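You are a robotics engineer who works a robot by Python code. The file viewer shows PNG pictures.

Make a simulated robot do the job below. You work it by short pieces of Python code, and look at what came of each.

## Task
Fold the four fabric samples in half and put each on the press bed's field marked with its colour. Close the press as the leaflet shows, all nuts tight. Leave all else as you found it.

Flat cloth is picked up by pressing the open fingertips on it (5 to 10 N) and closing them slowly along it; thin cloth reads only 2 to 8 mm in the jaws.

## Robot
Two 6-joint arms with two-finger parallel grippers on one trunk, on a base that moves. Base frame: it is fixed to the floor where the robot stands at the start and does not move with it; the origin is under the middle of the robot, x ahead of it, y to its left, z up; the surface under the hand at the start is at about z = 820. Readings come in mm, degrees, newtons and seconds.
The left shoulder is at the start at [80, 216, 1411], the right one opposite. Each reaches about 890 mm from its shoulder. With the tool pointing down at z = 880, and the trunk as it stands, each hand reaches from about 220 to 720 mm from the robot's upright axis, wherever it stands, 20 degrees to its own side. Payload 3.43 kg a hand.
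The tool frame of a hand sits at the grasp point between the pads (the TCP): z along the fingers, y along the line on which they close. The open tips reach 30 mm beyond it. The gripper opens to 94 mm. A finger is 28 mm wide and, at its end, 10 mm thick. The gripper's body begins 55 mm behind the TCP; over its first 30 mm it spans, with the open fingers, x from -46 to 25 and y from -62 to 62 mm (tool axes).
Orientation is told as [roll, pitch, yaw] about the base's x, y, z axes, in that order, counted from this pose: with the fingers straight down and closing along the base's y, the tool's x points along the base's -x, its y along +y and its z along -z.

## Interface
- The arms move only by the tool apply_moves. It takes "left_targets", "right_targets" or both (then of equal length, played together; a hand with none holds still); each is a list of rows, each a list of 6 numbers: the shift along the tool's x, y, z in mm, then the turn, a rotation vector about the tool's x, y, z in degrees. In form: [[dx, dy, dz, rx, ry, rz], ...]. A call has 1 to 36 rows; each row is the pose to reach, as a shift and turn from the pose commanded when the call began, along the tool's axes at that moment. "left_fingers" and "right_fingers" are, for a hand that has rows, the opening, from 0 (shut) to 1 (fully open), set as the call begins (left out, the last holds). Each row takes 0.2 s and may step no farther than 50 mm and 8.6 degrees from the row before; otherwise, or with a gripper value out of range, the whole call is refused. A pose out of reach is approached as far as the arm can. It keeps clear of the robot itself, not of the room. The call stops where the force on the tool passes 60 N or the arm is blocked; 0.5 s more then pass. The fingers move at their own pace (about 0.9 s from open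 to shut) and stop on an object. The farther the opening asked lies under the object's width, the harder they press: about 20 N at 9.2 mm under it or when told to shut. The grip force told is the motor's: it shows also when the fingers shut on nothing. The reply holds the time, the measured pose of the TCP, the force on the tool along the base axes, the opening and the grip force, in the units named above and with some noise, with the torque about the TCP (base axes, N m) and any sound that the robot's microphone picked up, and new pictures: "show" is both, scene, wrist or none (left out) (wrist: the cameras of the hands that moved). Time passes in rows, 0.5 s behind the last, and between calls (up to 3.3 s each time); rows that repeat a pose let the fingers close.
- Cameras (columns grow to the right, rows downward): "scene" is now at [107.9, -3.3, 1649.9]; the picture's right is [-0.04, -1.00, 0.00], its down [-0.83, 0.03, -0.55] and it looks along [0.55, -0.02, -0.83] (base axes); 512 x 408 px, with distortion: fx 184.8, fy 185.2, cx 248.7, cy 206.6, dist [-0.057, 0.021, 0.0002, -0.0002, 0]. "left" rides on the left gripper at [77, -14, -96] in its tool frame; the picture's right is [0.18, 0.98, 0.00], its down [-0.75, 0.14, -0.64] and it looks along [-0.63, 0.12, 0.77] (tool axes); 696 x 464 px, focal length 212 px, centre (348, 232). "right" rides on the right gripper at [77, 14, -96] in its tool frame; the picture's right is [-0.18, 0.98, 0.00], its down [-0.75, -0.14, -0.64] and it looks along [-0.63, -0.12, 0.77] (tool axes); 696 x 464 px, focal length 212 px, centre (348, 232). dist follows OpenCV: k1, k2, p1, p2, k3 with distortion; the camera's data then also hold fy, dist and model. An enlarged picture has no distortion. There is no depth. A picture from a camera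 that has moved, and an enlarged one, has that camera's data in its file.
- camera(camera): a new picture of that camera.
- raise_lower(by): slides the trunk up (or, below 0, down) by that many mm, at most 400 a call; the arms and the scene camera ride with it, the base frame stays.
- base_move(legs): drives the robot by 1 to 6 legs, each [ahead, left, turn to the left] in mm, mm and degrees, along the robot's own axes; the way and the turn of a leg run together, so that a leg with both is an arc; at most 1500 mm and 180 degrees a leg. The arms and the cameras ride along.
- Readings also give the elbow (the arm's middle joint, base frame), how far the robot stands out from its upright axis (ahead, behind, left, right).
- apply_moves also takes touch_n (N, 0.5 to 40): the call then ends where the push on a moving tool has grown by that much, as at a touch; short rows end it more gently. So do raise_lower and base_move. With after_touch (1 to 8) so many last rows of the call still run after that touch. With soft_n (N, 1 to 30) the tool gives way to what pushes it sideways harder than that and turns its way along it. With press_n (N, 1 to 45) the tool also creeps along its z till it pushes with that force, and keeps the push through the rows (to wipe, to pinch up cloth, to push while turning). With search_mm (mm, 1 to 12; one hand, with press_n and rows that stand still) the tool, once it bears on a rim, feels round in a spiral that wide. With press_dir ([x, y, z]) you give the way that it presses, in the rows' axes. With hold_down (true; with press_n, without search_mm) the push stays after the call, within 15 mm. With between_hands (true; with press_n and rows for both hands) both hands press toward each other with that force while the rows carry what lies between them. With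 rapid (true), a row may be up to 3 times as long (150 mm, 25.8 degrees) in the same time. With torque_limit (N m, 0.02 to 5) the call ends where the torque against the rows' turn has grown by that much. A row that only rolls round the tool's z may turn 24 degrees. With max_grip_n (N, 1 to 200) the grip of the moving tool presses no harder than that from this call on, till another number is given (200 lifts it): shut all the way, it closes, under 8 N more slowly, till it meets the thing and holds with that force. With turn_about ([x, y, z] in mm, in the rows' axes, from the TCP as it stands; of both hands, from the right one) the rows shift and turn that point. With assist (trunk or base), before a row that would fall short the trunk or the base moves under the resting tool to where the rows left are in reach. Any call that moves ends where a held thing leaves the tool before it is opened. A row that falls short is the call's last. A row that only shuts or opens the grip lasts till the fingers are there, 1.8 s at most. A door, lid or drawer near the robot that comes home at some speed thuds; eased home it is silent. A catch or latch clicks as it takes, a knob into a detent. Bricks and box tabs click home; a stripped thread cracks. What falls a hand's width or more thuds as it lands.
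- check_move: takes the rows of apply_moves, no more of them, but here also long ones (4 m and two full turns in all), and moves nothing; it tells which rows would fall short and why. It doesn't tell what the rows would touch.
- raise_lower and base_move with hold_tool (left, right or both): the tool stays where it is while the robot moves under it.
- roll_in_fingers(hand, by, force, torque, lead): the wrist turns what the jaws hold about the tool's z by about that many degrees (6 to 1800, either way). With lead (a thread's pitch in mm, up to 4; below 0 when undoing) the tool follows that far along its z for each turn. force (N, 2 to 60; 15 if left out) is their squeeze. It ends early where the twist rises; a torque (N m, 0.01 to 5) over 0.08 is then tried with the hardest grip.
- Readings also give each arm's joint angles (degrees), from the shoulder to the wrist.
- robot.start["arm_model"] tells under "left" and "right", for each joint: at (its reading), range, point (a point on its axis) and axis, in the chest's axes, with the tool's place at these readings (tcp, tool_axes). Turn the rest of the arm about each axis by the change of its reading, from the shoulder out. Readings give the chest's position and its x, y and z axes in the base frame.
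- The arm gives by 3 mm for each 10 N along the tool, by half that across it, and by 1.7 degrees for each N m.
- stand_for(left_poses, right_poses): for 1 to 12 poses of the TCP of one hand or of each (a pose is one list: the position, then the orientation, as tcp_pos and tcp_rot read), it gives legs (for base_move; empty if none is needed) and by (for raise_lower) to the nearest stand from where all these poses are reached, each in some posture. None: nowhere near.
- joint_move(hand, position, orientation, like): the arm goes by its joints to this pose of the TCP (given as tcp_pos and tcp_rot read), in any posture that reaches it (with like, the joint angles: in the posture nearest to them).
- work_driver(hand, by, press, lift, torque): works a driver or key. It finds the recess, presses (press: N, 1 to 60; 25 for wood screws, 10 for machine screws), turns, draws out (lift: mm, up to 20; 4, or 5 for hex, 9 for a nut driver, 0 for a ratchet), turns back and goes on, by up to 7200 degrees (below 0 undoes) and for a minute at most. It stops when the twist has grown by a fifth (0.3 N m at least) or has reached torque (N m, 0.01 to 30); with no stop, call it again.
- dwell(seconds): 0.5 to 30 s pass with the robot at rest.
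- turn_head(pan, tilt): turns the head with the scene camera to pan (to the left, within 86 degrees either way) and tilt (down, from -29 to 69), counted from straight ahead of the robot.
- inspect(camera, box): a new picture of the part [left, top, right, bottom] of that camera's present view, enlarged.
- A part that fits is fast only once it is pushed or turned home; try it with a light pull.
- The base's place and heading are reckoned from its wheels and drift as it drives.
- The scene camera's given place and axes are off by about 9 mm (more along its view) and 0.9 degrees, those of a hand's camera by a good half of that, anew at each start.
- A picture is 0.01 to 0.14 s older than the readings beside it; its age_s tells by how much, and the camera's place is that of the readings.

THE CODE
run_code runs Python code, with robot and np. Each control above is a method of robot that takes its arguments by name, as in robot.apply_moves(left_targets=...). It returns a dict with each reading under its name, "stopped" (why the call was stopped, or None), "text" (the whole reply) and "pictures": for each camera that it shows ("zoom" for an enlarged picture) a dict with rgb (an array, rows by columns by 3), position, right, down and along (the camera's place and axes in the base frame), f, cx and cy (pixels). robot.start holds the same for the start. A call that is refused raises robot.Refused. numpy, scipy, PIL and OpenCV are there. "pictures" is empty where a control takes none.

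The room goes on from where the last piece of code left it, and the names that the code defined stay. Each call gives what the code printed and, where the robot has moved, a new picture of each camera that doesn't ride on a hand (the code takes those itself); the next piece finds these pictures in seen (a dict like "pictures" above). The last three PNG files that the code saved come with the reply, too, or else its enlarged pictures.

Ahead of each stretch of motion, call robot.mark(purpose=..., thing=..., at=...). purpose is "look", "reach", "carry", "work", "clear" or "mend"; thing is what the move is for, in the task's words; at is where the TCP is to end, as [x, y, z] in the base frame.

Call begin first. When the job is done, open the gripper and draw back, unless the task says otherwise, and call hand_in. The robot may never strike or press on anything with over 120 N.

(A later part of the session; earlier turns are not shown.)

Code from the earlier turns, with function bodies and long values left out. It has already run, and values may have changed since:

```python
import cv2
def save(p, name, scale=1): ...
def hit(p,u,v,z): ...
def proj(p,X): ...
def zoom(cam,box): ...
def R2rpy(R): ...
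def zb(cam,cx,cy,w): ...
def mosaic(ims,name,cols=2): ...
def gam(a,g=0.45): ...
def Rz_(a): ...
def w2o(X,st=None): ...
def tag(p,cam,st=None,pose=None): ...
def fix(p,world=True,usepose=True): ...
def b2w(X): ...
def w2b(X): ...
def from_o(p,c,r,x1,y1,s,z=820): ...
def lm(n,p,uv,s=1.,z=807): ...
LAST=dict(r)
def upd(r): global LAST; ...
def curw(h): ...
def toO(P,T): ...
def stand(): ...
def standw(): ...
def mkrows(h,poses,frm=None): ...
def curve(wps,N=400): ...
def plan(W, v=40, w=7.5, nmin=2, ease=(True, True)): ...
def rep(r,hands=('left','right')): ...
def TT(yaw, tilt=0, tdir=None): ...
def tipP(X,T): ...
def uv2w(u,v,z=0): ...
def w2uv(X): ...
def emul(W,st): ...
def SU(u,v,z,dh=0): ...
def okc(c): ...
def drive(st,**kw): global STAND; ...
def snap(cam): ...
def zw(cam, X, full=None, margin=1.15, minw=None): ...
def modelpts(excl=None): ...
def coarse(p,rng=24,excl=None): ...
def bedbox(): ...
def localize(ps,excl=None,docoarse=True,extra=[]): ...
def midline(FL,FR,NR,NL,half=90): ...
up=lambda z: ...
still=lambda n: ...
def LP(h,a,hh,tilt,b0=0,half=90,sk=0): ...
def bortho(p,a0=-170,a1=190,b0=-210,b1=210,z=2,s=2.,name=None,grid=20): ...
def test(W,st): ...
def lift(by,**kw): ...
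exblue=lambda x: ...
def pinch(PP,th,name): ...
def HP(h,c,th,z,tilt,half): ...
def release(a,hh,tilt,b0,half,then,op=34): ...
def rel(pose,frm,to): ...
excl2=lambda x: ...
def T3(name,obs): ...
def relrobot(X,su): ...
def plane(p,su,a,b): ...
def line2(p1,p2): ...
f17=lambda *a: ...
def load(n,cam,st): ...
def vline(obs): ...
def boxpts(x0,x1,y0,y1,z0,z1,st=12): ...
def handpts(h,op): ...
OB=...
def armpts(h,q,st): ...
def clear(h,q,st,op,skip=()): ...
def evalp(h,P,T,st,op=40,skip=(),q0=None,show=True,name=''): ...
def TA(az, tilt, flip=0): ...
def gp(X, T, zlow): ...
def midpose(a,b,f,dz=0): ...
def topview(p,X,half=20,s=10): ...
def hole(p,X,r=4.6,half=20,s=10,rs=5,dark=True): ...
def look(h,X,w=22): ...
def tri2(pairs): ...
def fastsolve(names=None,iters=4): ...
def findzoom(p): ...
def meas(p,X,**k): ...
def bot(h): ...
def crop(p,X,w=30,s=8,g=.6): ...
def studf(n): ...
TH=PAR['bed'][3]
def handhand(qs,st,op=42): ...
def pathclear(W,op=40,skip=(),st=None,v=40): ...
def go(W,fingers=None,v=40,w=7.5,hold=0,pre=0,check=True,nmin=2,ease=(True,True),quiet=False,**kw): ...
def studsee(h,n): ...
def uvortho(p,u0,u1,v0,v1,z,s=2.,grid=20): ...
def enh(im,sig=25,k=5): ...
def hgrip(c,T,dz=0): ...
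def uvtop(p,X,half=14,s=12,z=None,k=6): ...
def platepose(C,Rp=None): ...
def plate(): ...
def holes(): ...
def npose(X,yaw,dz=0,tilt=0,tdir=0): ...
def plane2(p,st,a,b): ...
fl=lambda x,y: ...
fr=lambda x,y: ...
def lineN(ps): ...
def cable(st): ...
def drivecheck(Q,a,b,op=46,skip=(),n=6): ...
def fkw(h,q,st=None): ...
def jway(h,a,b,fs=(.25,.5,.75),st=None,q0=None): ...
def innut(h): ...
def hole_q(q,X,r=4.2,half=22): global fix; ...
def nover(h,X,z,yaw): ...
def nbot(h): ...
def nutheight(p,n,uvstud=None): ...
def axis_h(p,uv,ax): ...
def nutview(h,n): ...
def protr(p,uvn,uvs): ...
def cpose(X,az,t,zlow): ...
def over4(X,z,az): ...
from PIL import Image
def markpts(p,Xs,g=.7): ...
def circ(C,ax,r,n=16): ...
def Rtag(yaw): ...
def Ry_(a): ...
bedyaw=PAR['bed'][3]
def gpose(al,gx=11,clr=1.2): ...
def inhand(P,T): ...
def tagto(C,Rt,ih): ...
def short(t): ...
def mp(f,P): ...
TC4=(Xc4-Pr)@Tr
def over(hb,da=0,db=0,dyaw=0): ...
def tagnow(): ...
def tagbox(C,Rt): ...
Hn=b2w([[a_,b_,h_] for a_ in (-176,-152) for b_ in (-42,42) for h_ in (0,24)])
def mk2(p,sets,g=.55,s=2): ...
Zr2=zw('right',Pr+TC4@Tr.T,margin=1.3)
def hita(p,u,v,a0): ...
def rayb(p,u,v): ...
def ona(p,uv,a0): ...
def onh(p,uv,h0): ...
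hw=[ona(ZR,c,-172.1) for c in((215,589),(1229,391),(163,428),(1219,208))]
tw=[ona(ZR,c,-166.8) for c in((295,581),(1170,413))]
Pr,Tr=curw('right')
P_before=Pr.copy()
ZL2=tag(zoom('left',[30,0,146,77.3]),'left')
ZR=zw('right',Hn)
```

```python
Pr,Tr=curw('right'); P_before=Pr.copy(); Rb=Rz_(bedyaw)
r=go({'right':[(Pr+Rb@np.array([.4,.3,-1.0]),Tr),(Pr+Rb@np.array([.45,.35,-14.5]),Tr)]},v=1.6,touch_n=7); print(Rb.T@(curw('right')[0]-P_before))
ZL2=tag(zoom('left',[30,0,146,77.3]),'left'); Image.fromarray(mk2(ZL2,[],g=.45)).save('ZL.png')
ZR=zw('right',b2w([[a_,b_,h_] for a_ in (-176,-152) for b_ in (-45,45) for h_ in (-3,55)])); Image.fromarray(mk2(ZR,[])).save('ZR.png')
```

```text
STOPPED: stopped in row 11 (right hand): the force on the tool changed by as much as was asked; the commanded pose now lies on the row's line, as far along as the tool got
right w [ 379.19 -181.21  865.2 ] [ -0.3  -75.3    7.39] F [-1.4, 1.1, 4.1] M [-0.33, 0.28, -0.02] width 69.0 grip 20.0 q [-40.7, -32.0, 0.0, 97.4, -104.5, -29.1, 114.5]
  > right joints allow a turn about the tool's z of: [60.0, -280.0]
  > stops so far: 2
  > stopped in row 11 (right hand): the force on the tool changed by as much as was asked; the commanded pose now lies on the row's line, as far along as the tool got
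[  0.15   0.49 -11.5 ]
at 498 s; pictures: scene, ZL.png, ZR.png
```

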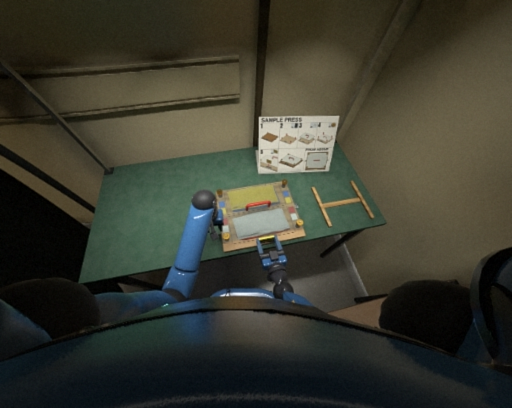

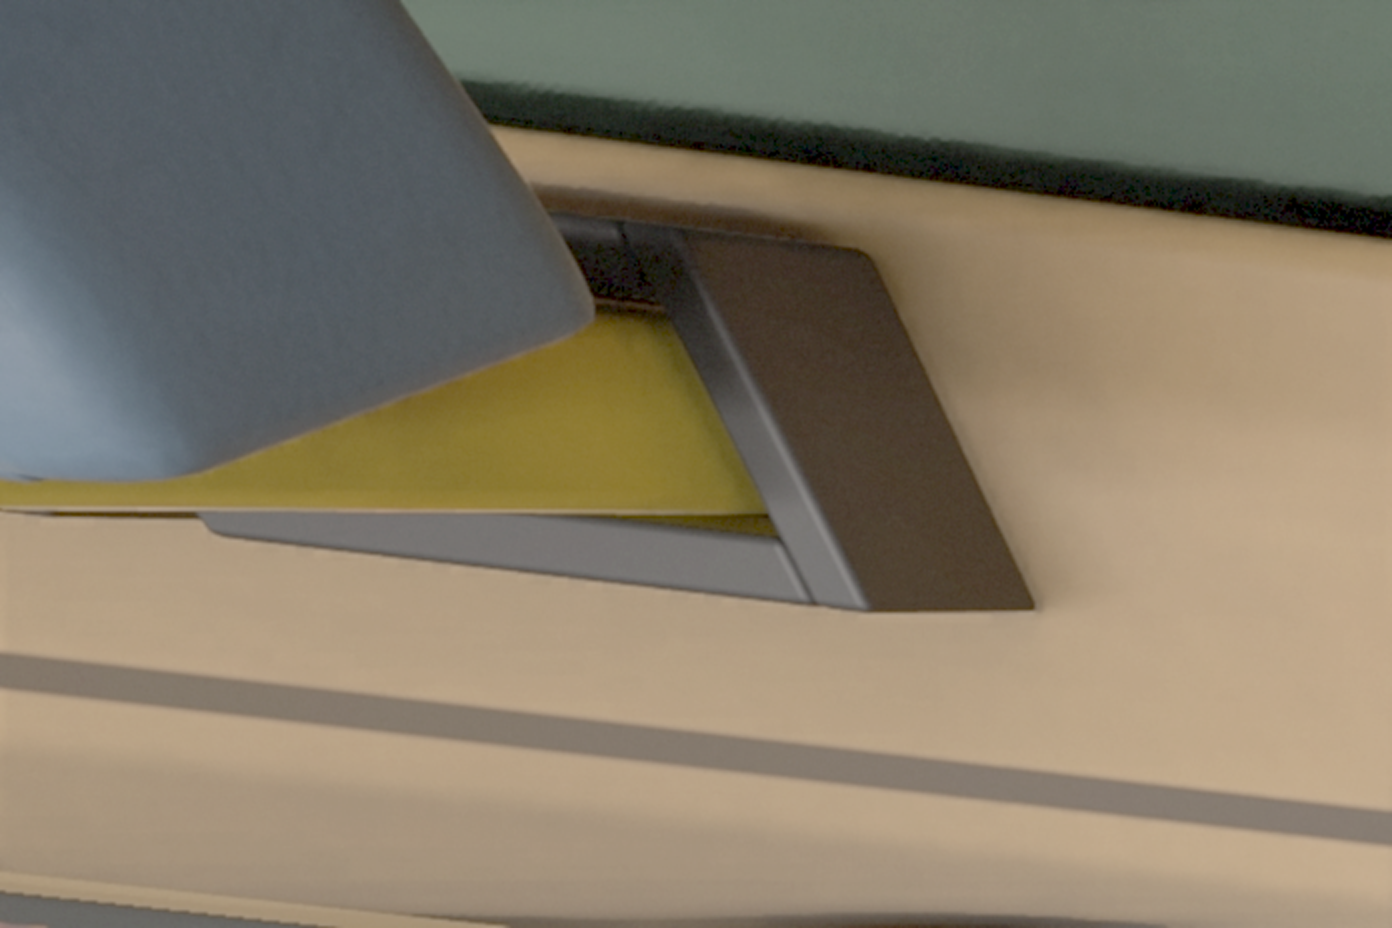

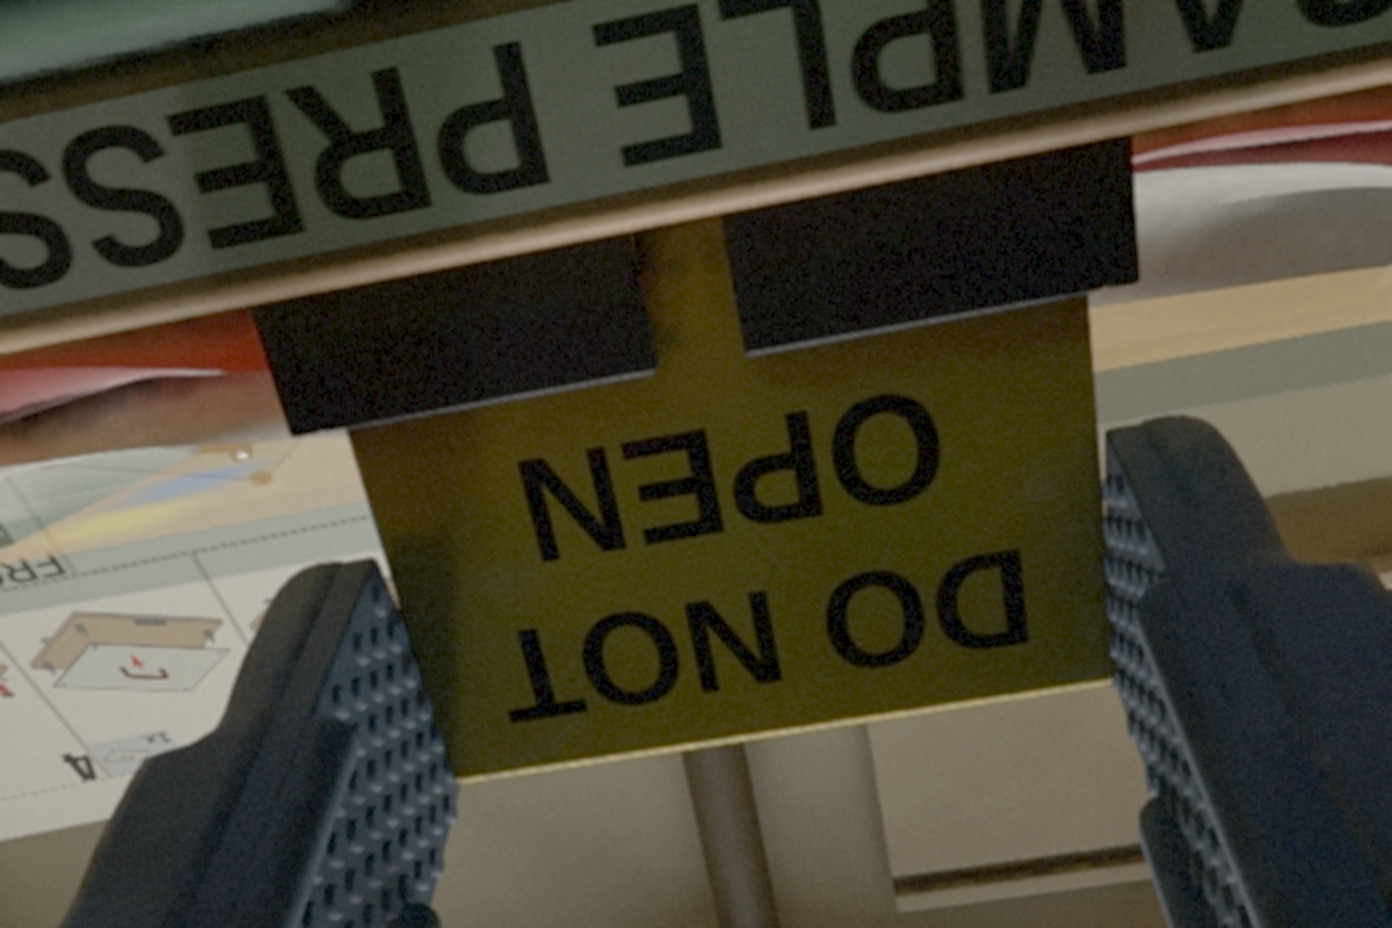

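```python
Pr,Tr=curw('right'); Pl,Tl=curw('left')
endR=(Pr+Rb@np.array([-10,-15,150]),Tr); endL=(Pl+Rb@np.array([0,70,75]),TT(R2rpy(Tl)[2],22,TH+0))
W={'right':[(Pr+Rb@np.array([-5,0,22]),Tr),(Pr+Rb@np.array([-10,-2,60]),Tr),endR],'left':[midpose((Pl,Tl),endL,f) for f in(.15,.45,1)]}
pathclear(W,op=90,skip=('tag',))
c=robot.check_move(**{h+'_targets':mkrows(h,plan(W,30)[h]) for h in W}); print(c['text'])
if okc(c):
    robot.mark(purpose='clear',thing='the tag and the closed press',at=list(map(float,w2o(endR[0]))))
    r=go(W,fingers={'right':90},v=30,pre=4)
S=snap('scene'); Zs=zw('scene',bedbox(),S); save(Zs,'Zs.png',2)
L=snap('left'); R=snap('right'); mosaic([gam(L['rgb'],.7),gam(R['rgb'],.7)],'LR.png'); save(S,'S.png',2)
```

```text
right 5 [('plate', (36, 0)), ('bed', (42, 0)), ('nutNR', (107, 0)), ('nutNL', (110, 0))] [-36. -43.   0. 130. -62. -27.  65.]
left 5 [('studs', (34, 0)), ('nutNL', (39, 0)), ('plate', (54, 0)), ('bed', (83, 0))] [  -8.  -12.    0.  135.   -7. -102.   12.]
hand-hand (126, 0)
every row is in reach
right w [ 371.57 -197.94 1015.5 ] [  0.2  -74.9    6.99] F [-1.2, 1.6, 1.5] M [-0.36, 0.27, -0.17] width 89.9 grip 0.1 q [-35.2, -42.7, 0.0, 130.4, -59.6, -26.6, 63.3]
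left w [ 443.1   114.74 1000.3 ] [  1.8  -21.9    1.99] F [1.8, -2.0, -0.6] M [0.22, -0.12, 0.41] width 43.4 grip 0.0 q [-7.6, -11.9, 0.0, 135.0, -7.1, -102.1, 11.6]
  > left joints allow a turn about the tool's z of: [180.0, -160.0]
  > right joints allow a turn about the tool's z of: [110.0, -230.0]
  > stops so far: 2
at 502 s; pictures: scene, Zs.png, LR.png, S.png
```

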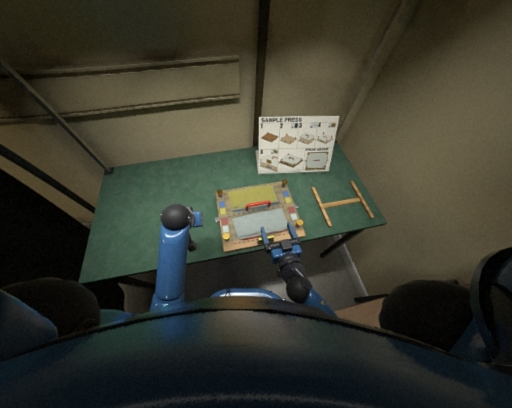

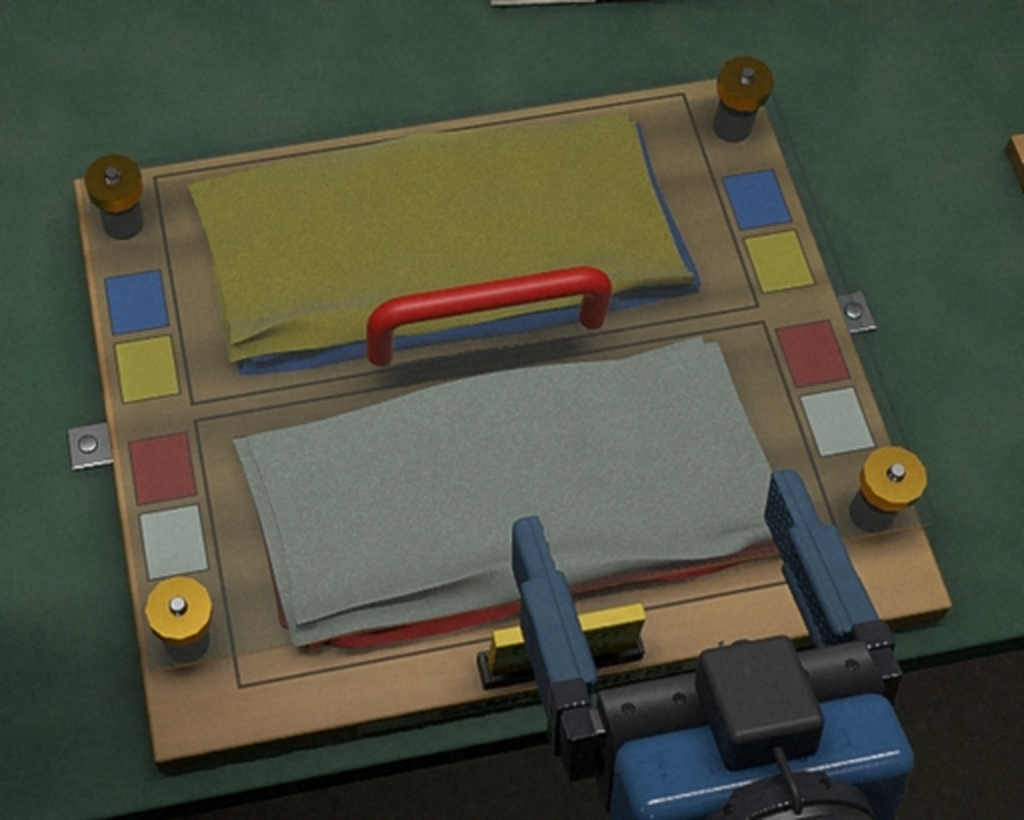

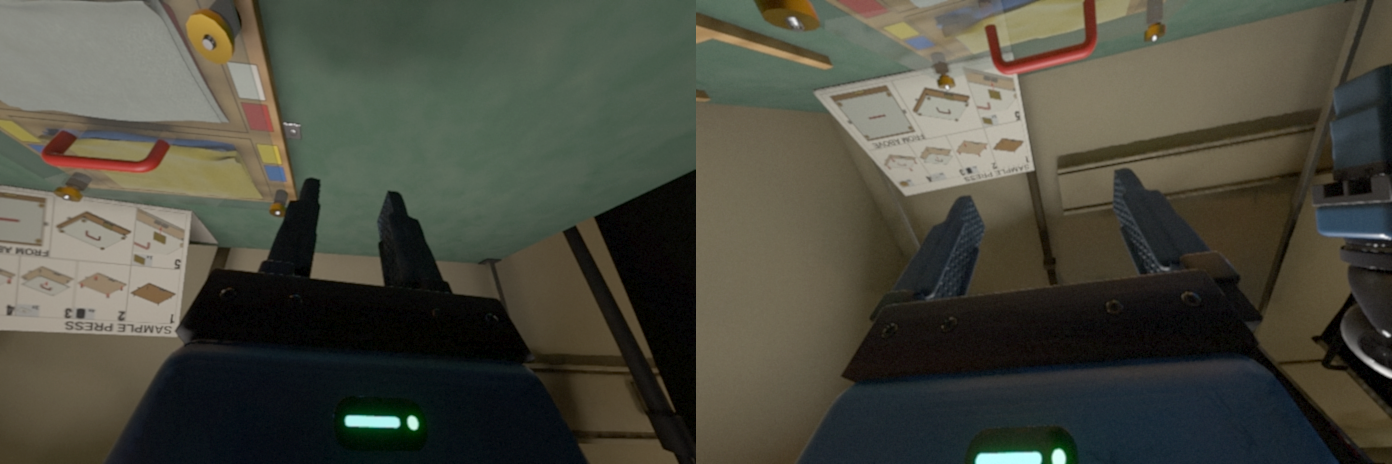

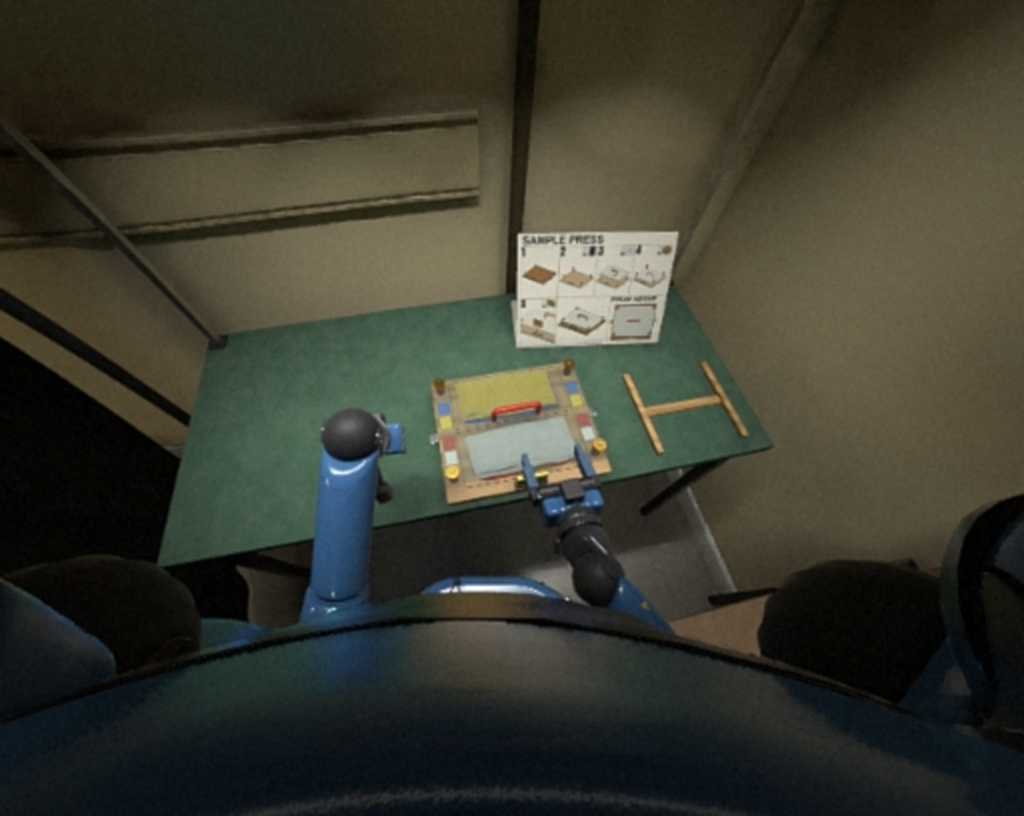

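```python
Zf=zb('left',98,258,196); a_=np.rot90(gam(Zf['rgb'],.8),2); Image.fromarray(cv2.resize(np.ascontiguousarray(a_),(1392,928),interpolation=cv2.INTER_CUBIC)).save('leaf.png')
localize([Zs],excl=excl2)
o=np.asarray(bortho(Zs,-190,170,-215,215,z=8,s=2.4)); Image.fromarray(o).save('bedo.png')
Zw=zw('scene',np.vstack([OB['leaf'][::50],OB['rest']]),S); im=cv2.resize(gam(Zw['rgb'],.8),None,fx=2,fy=2,interpolation=cv2.INTER_CUBIC)
for k in ('rest',):
    for u in proj(fix(Zw),OB[k][::4]): cv2.circle(im,(int(u[0]*2),int(u[1]*2)),1,(0,255,0),-1)
for X in ([822,-189,801],[818,-611,801]):
    u=proj(fix(Zw),np.array([X],float))[0]; cv2.drawMarker(im,(int(u[0]*2),int(u[1]*2)),(255,0,0),0,14,1)
Image.fromarray(im).save('rest.png')
```

```text
coarse (np.float64(44.13442882465541), np.int64(0), np.int64(0), np.float64(0.0))
lines [106] stand [8.74, 13.11, 0.99] rms [0.07, 0.08]
at 502 s; pictures: leaf.png, bedo.png, rest.png
```

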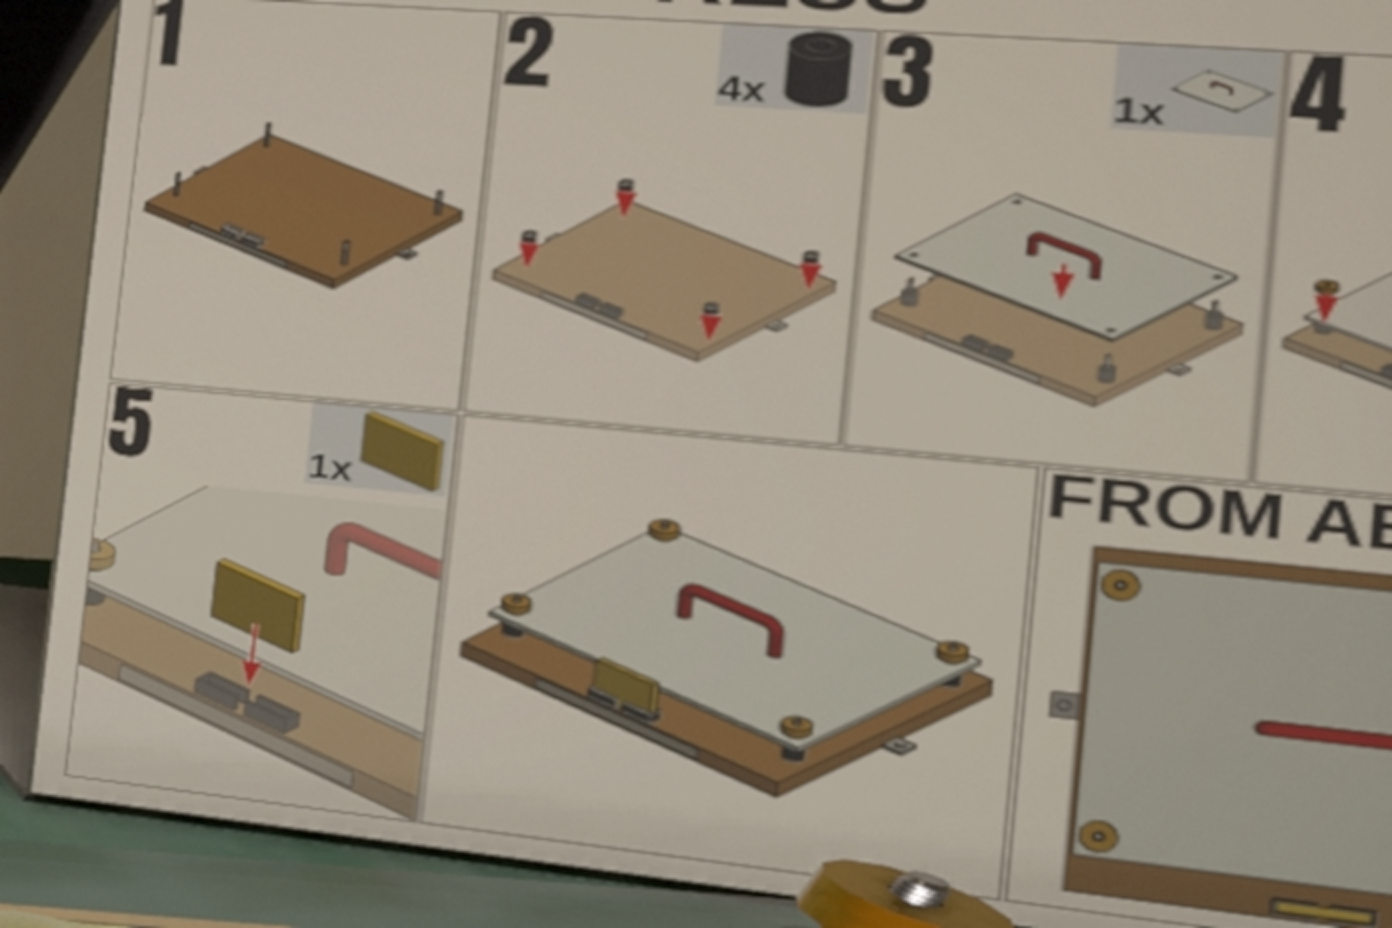

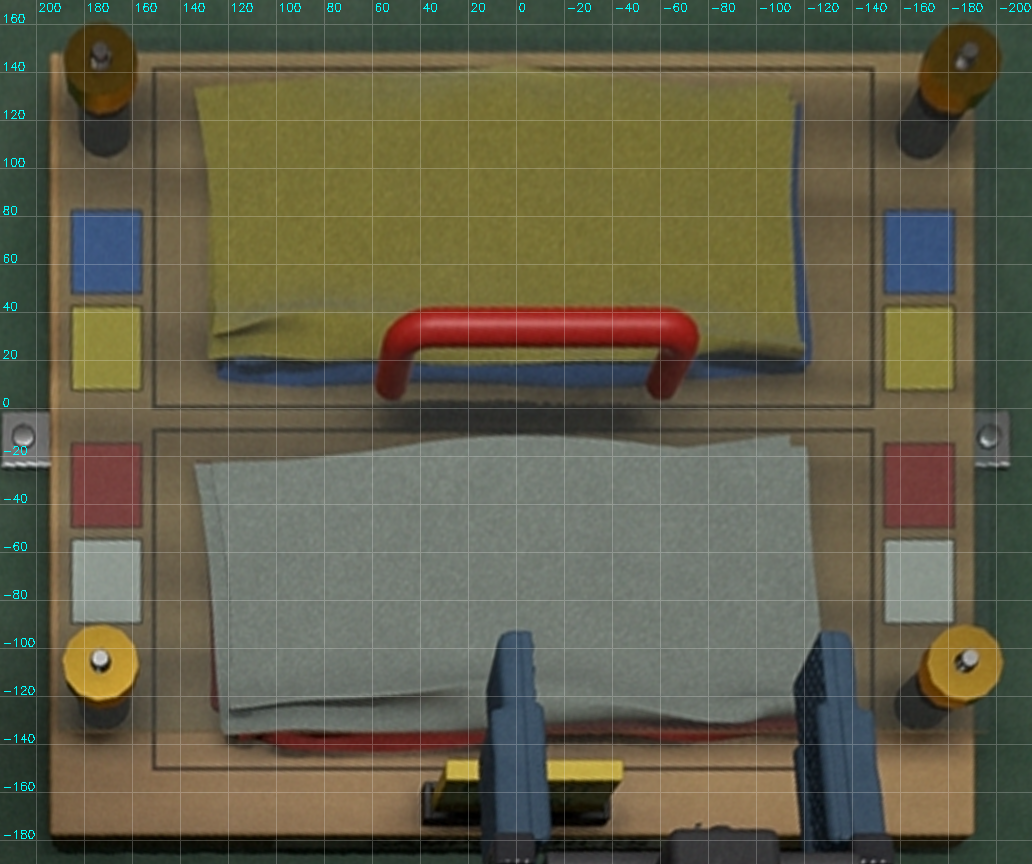

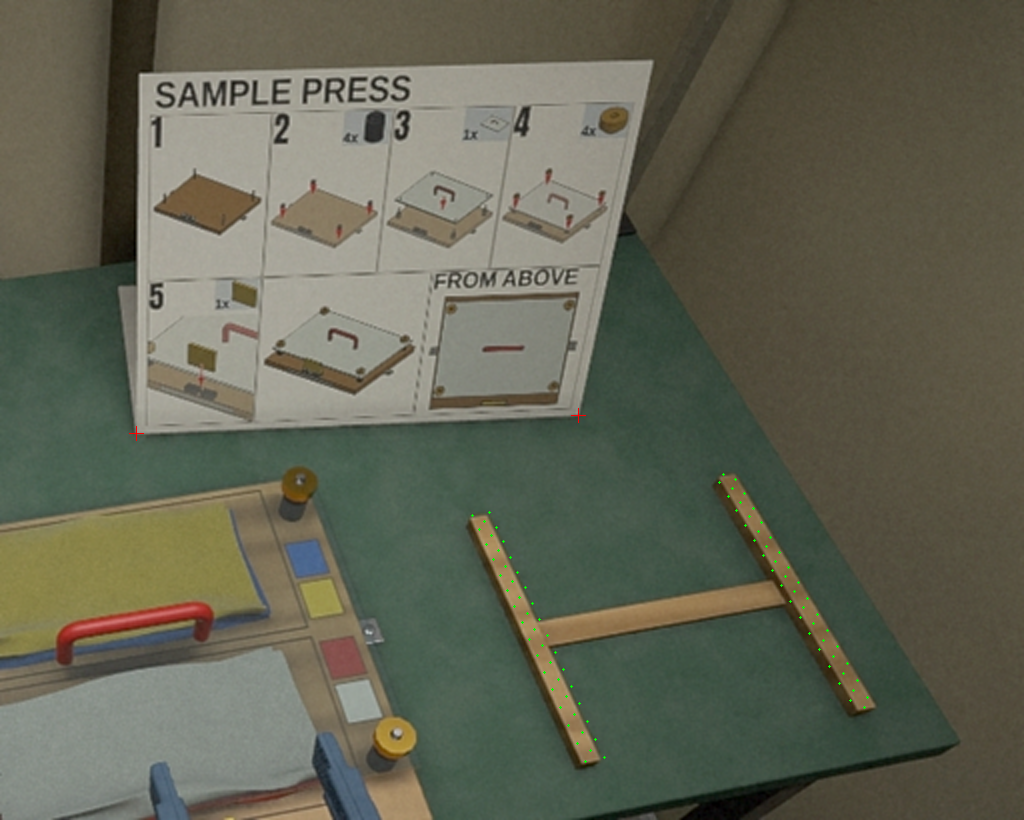

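Request:
hand_in()

```text
Handed in.
```

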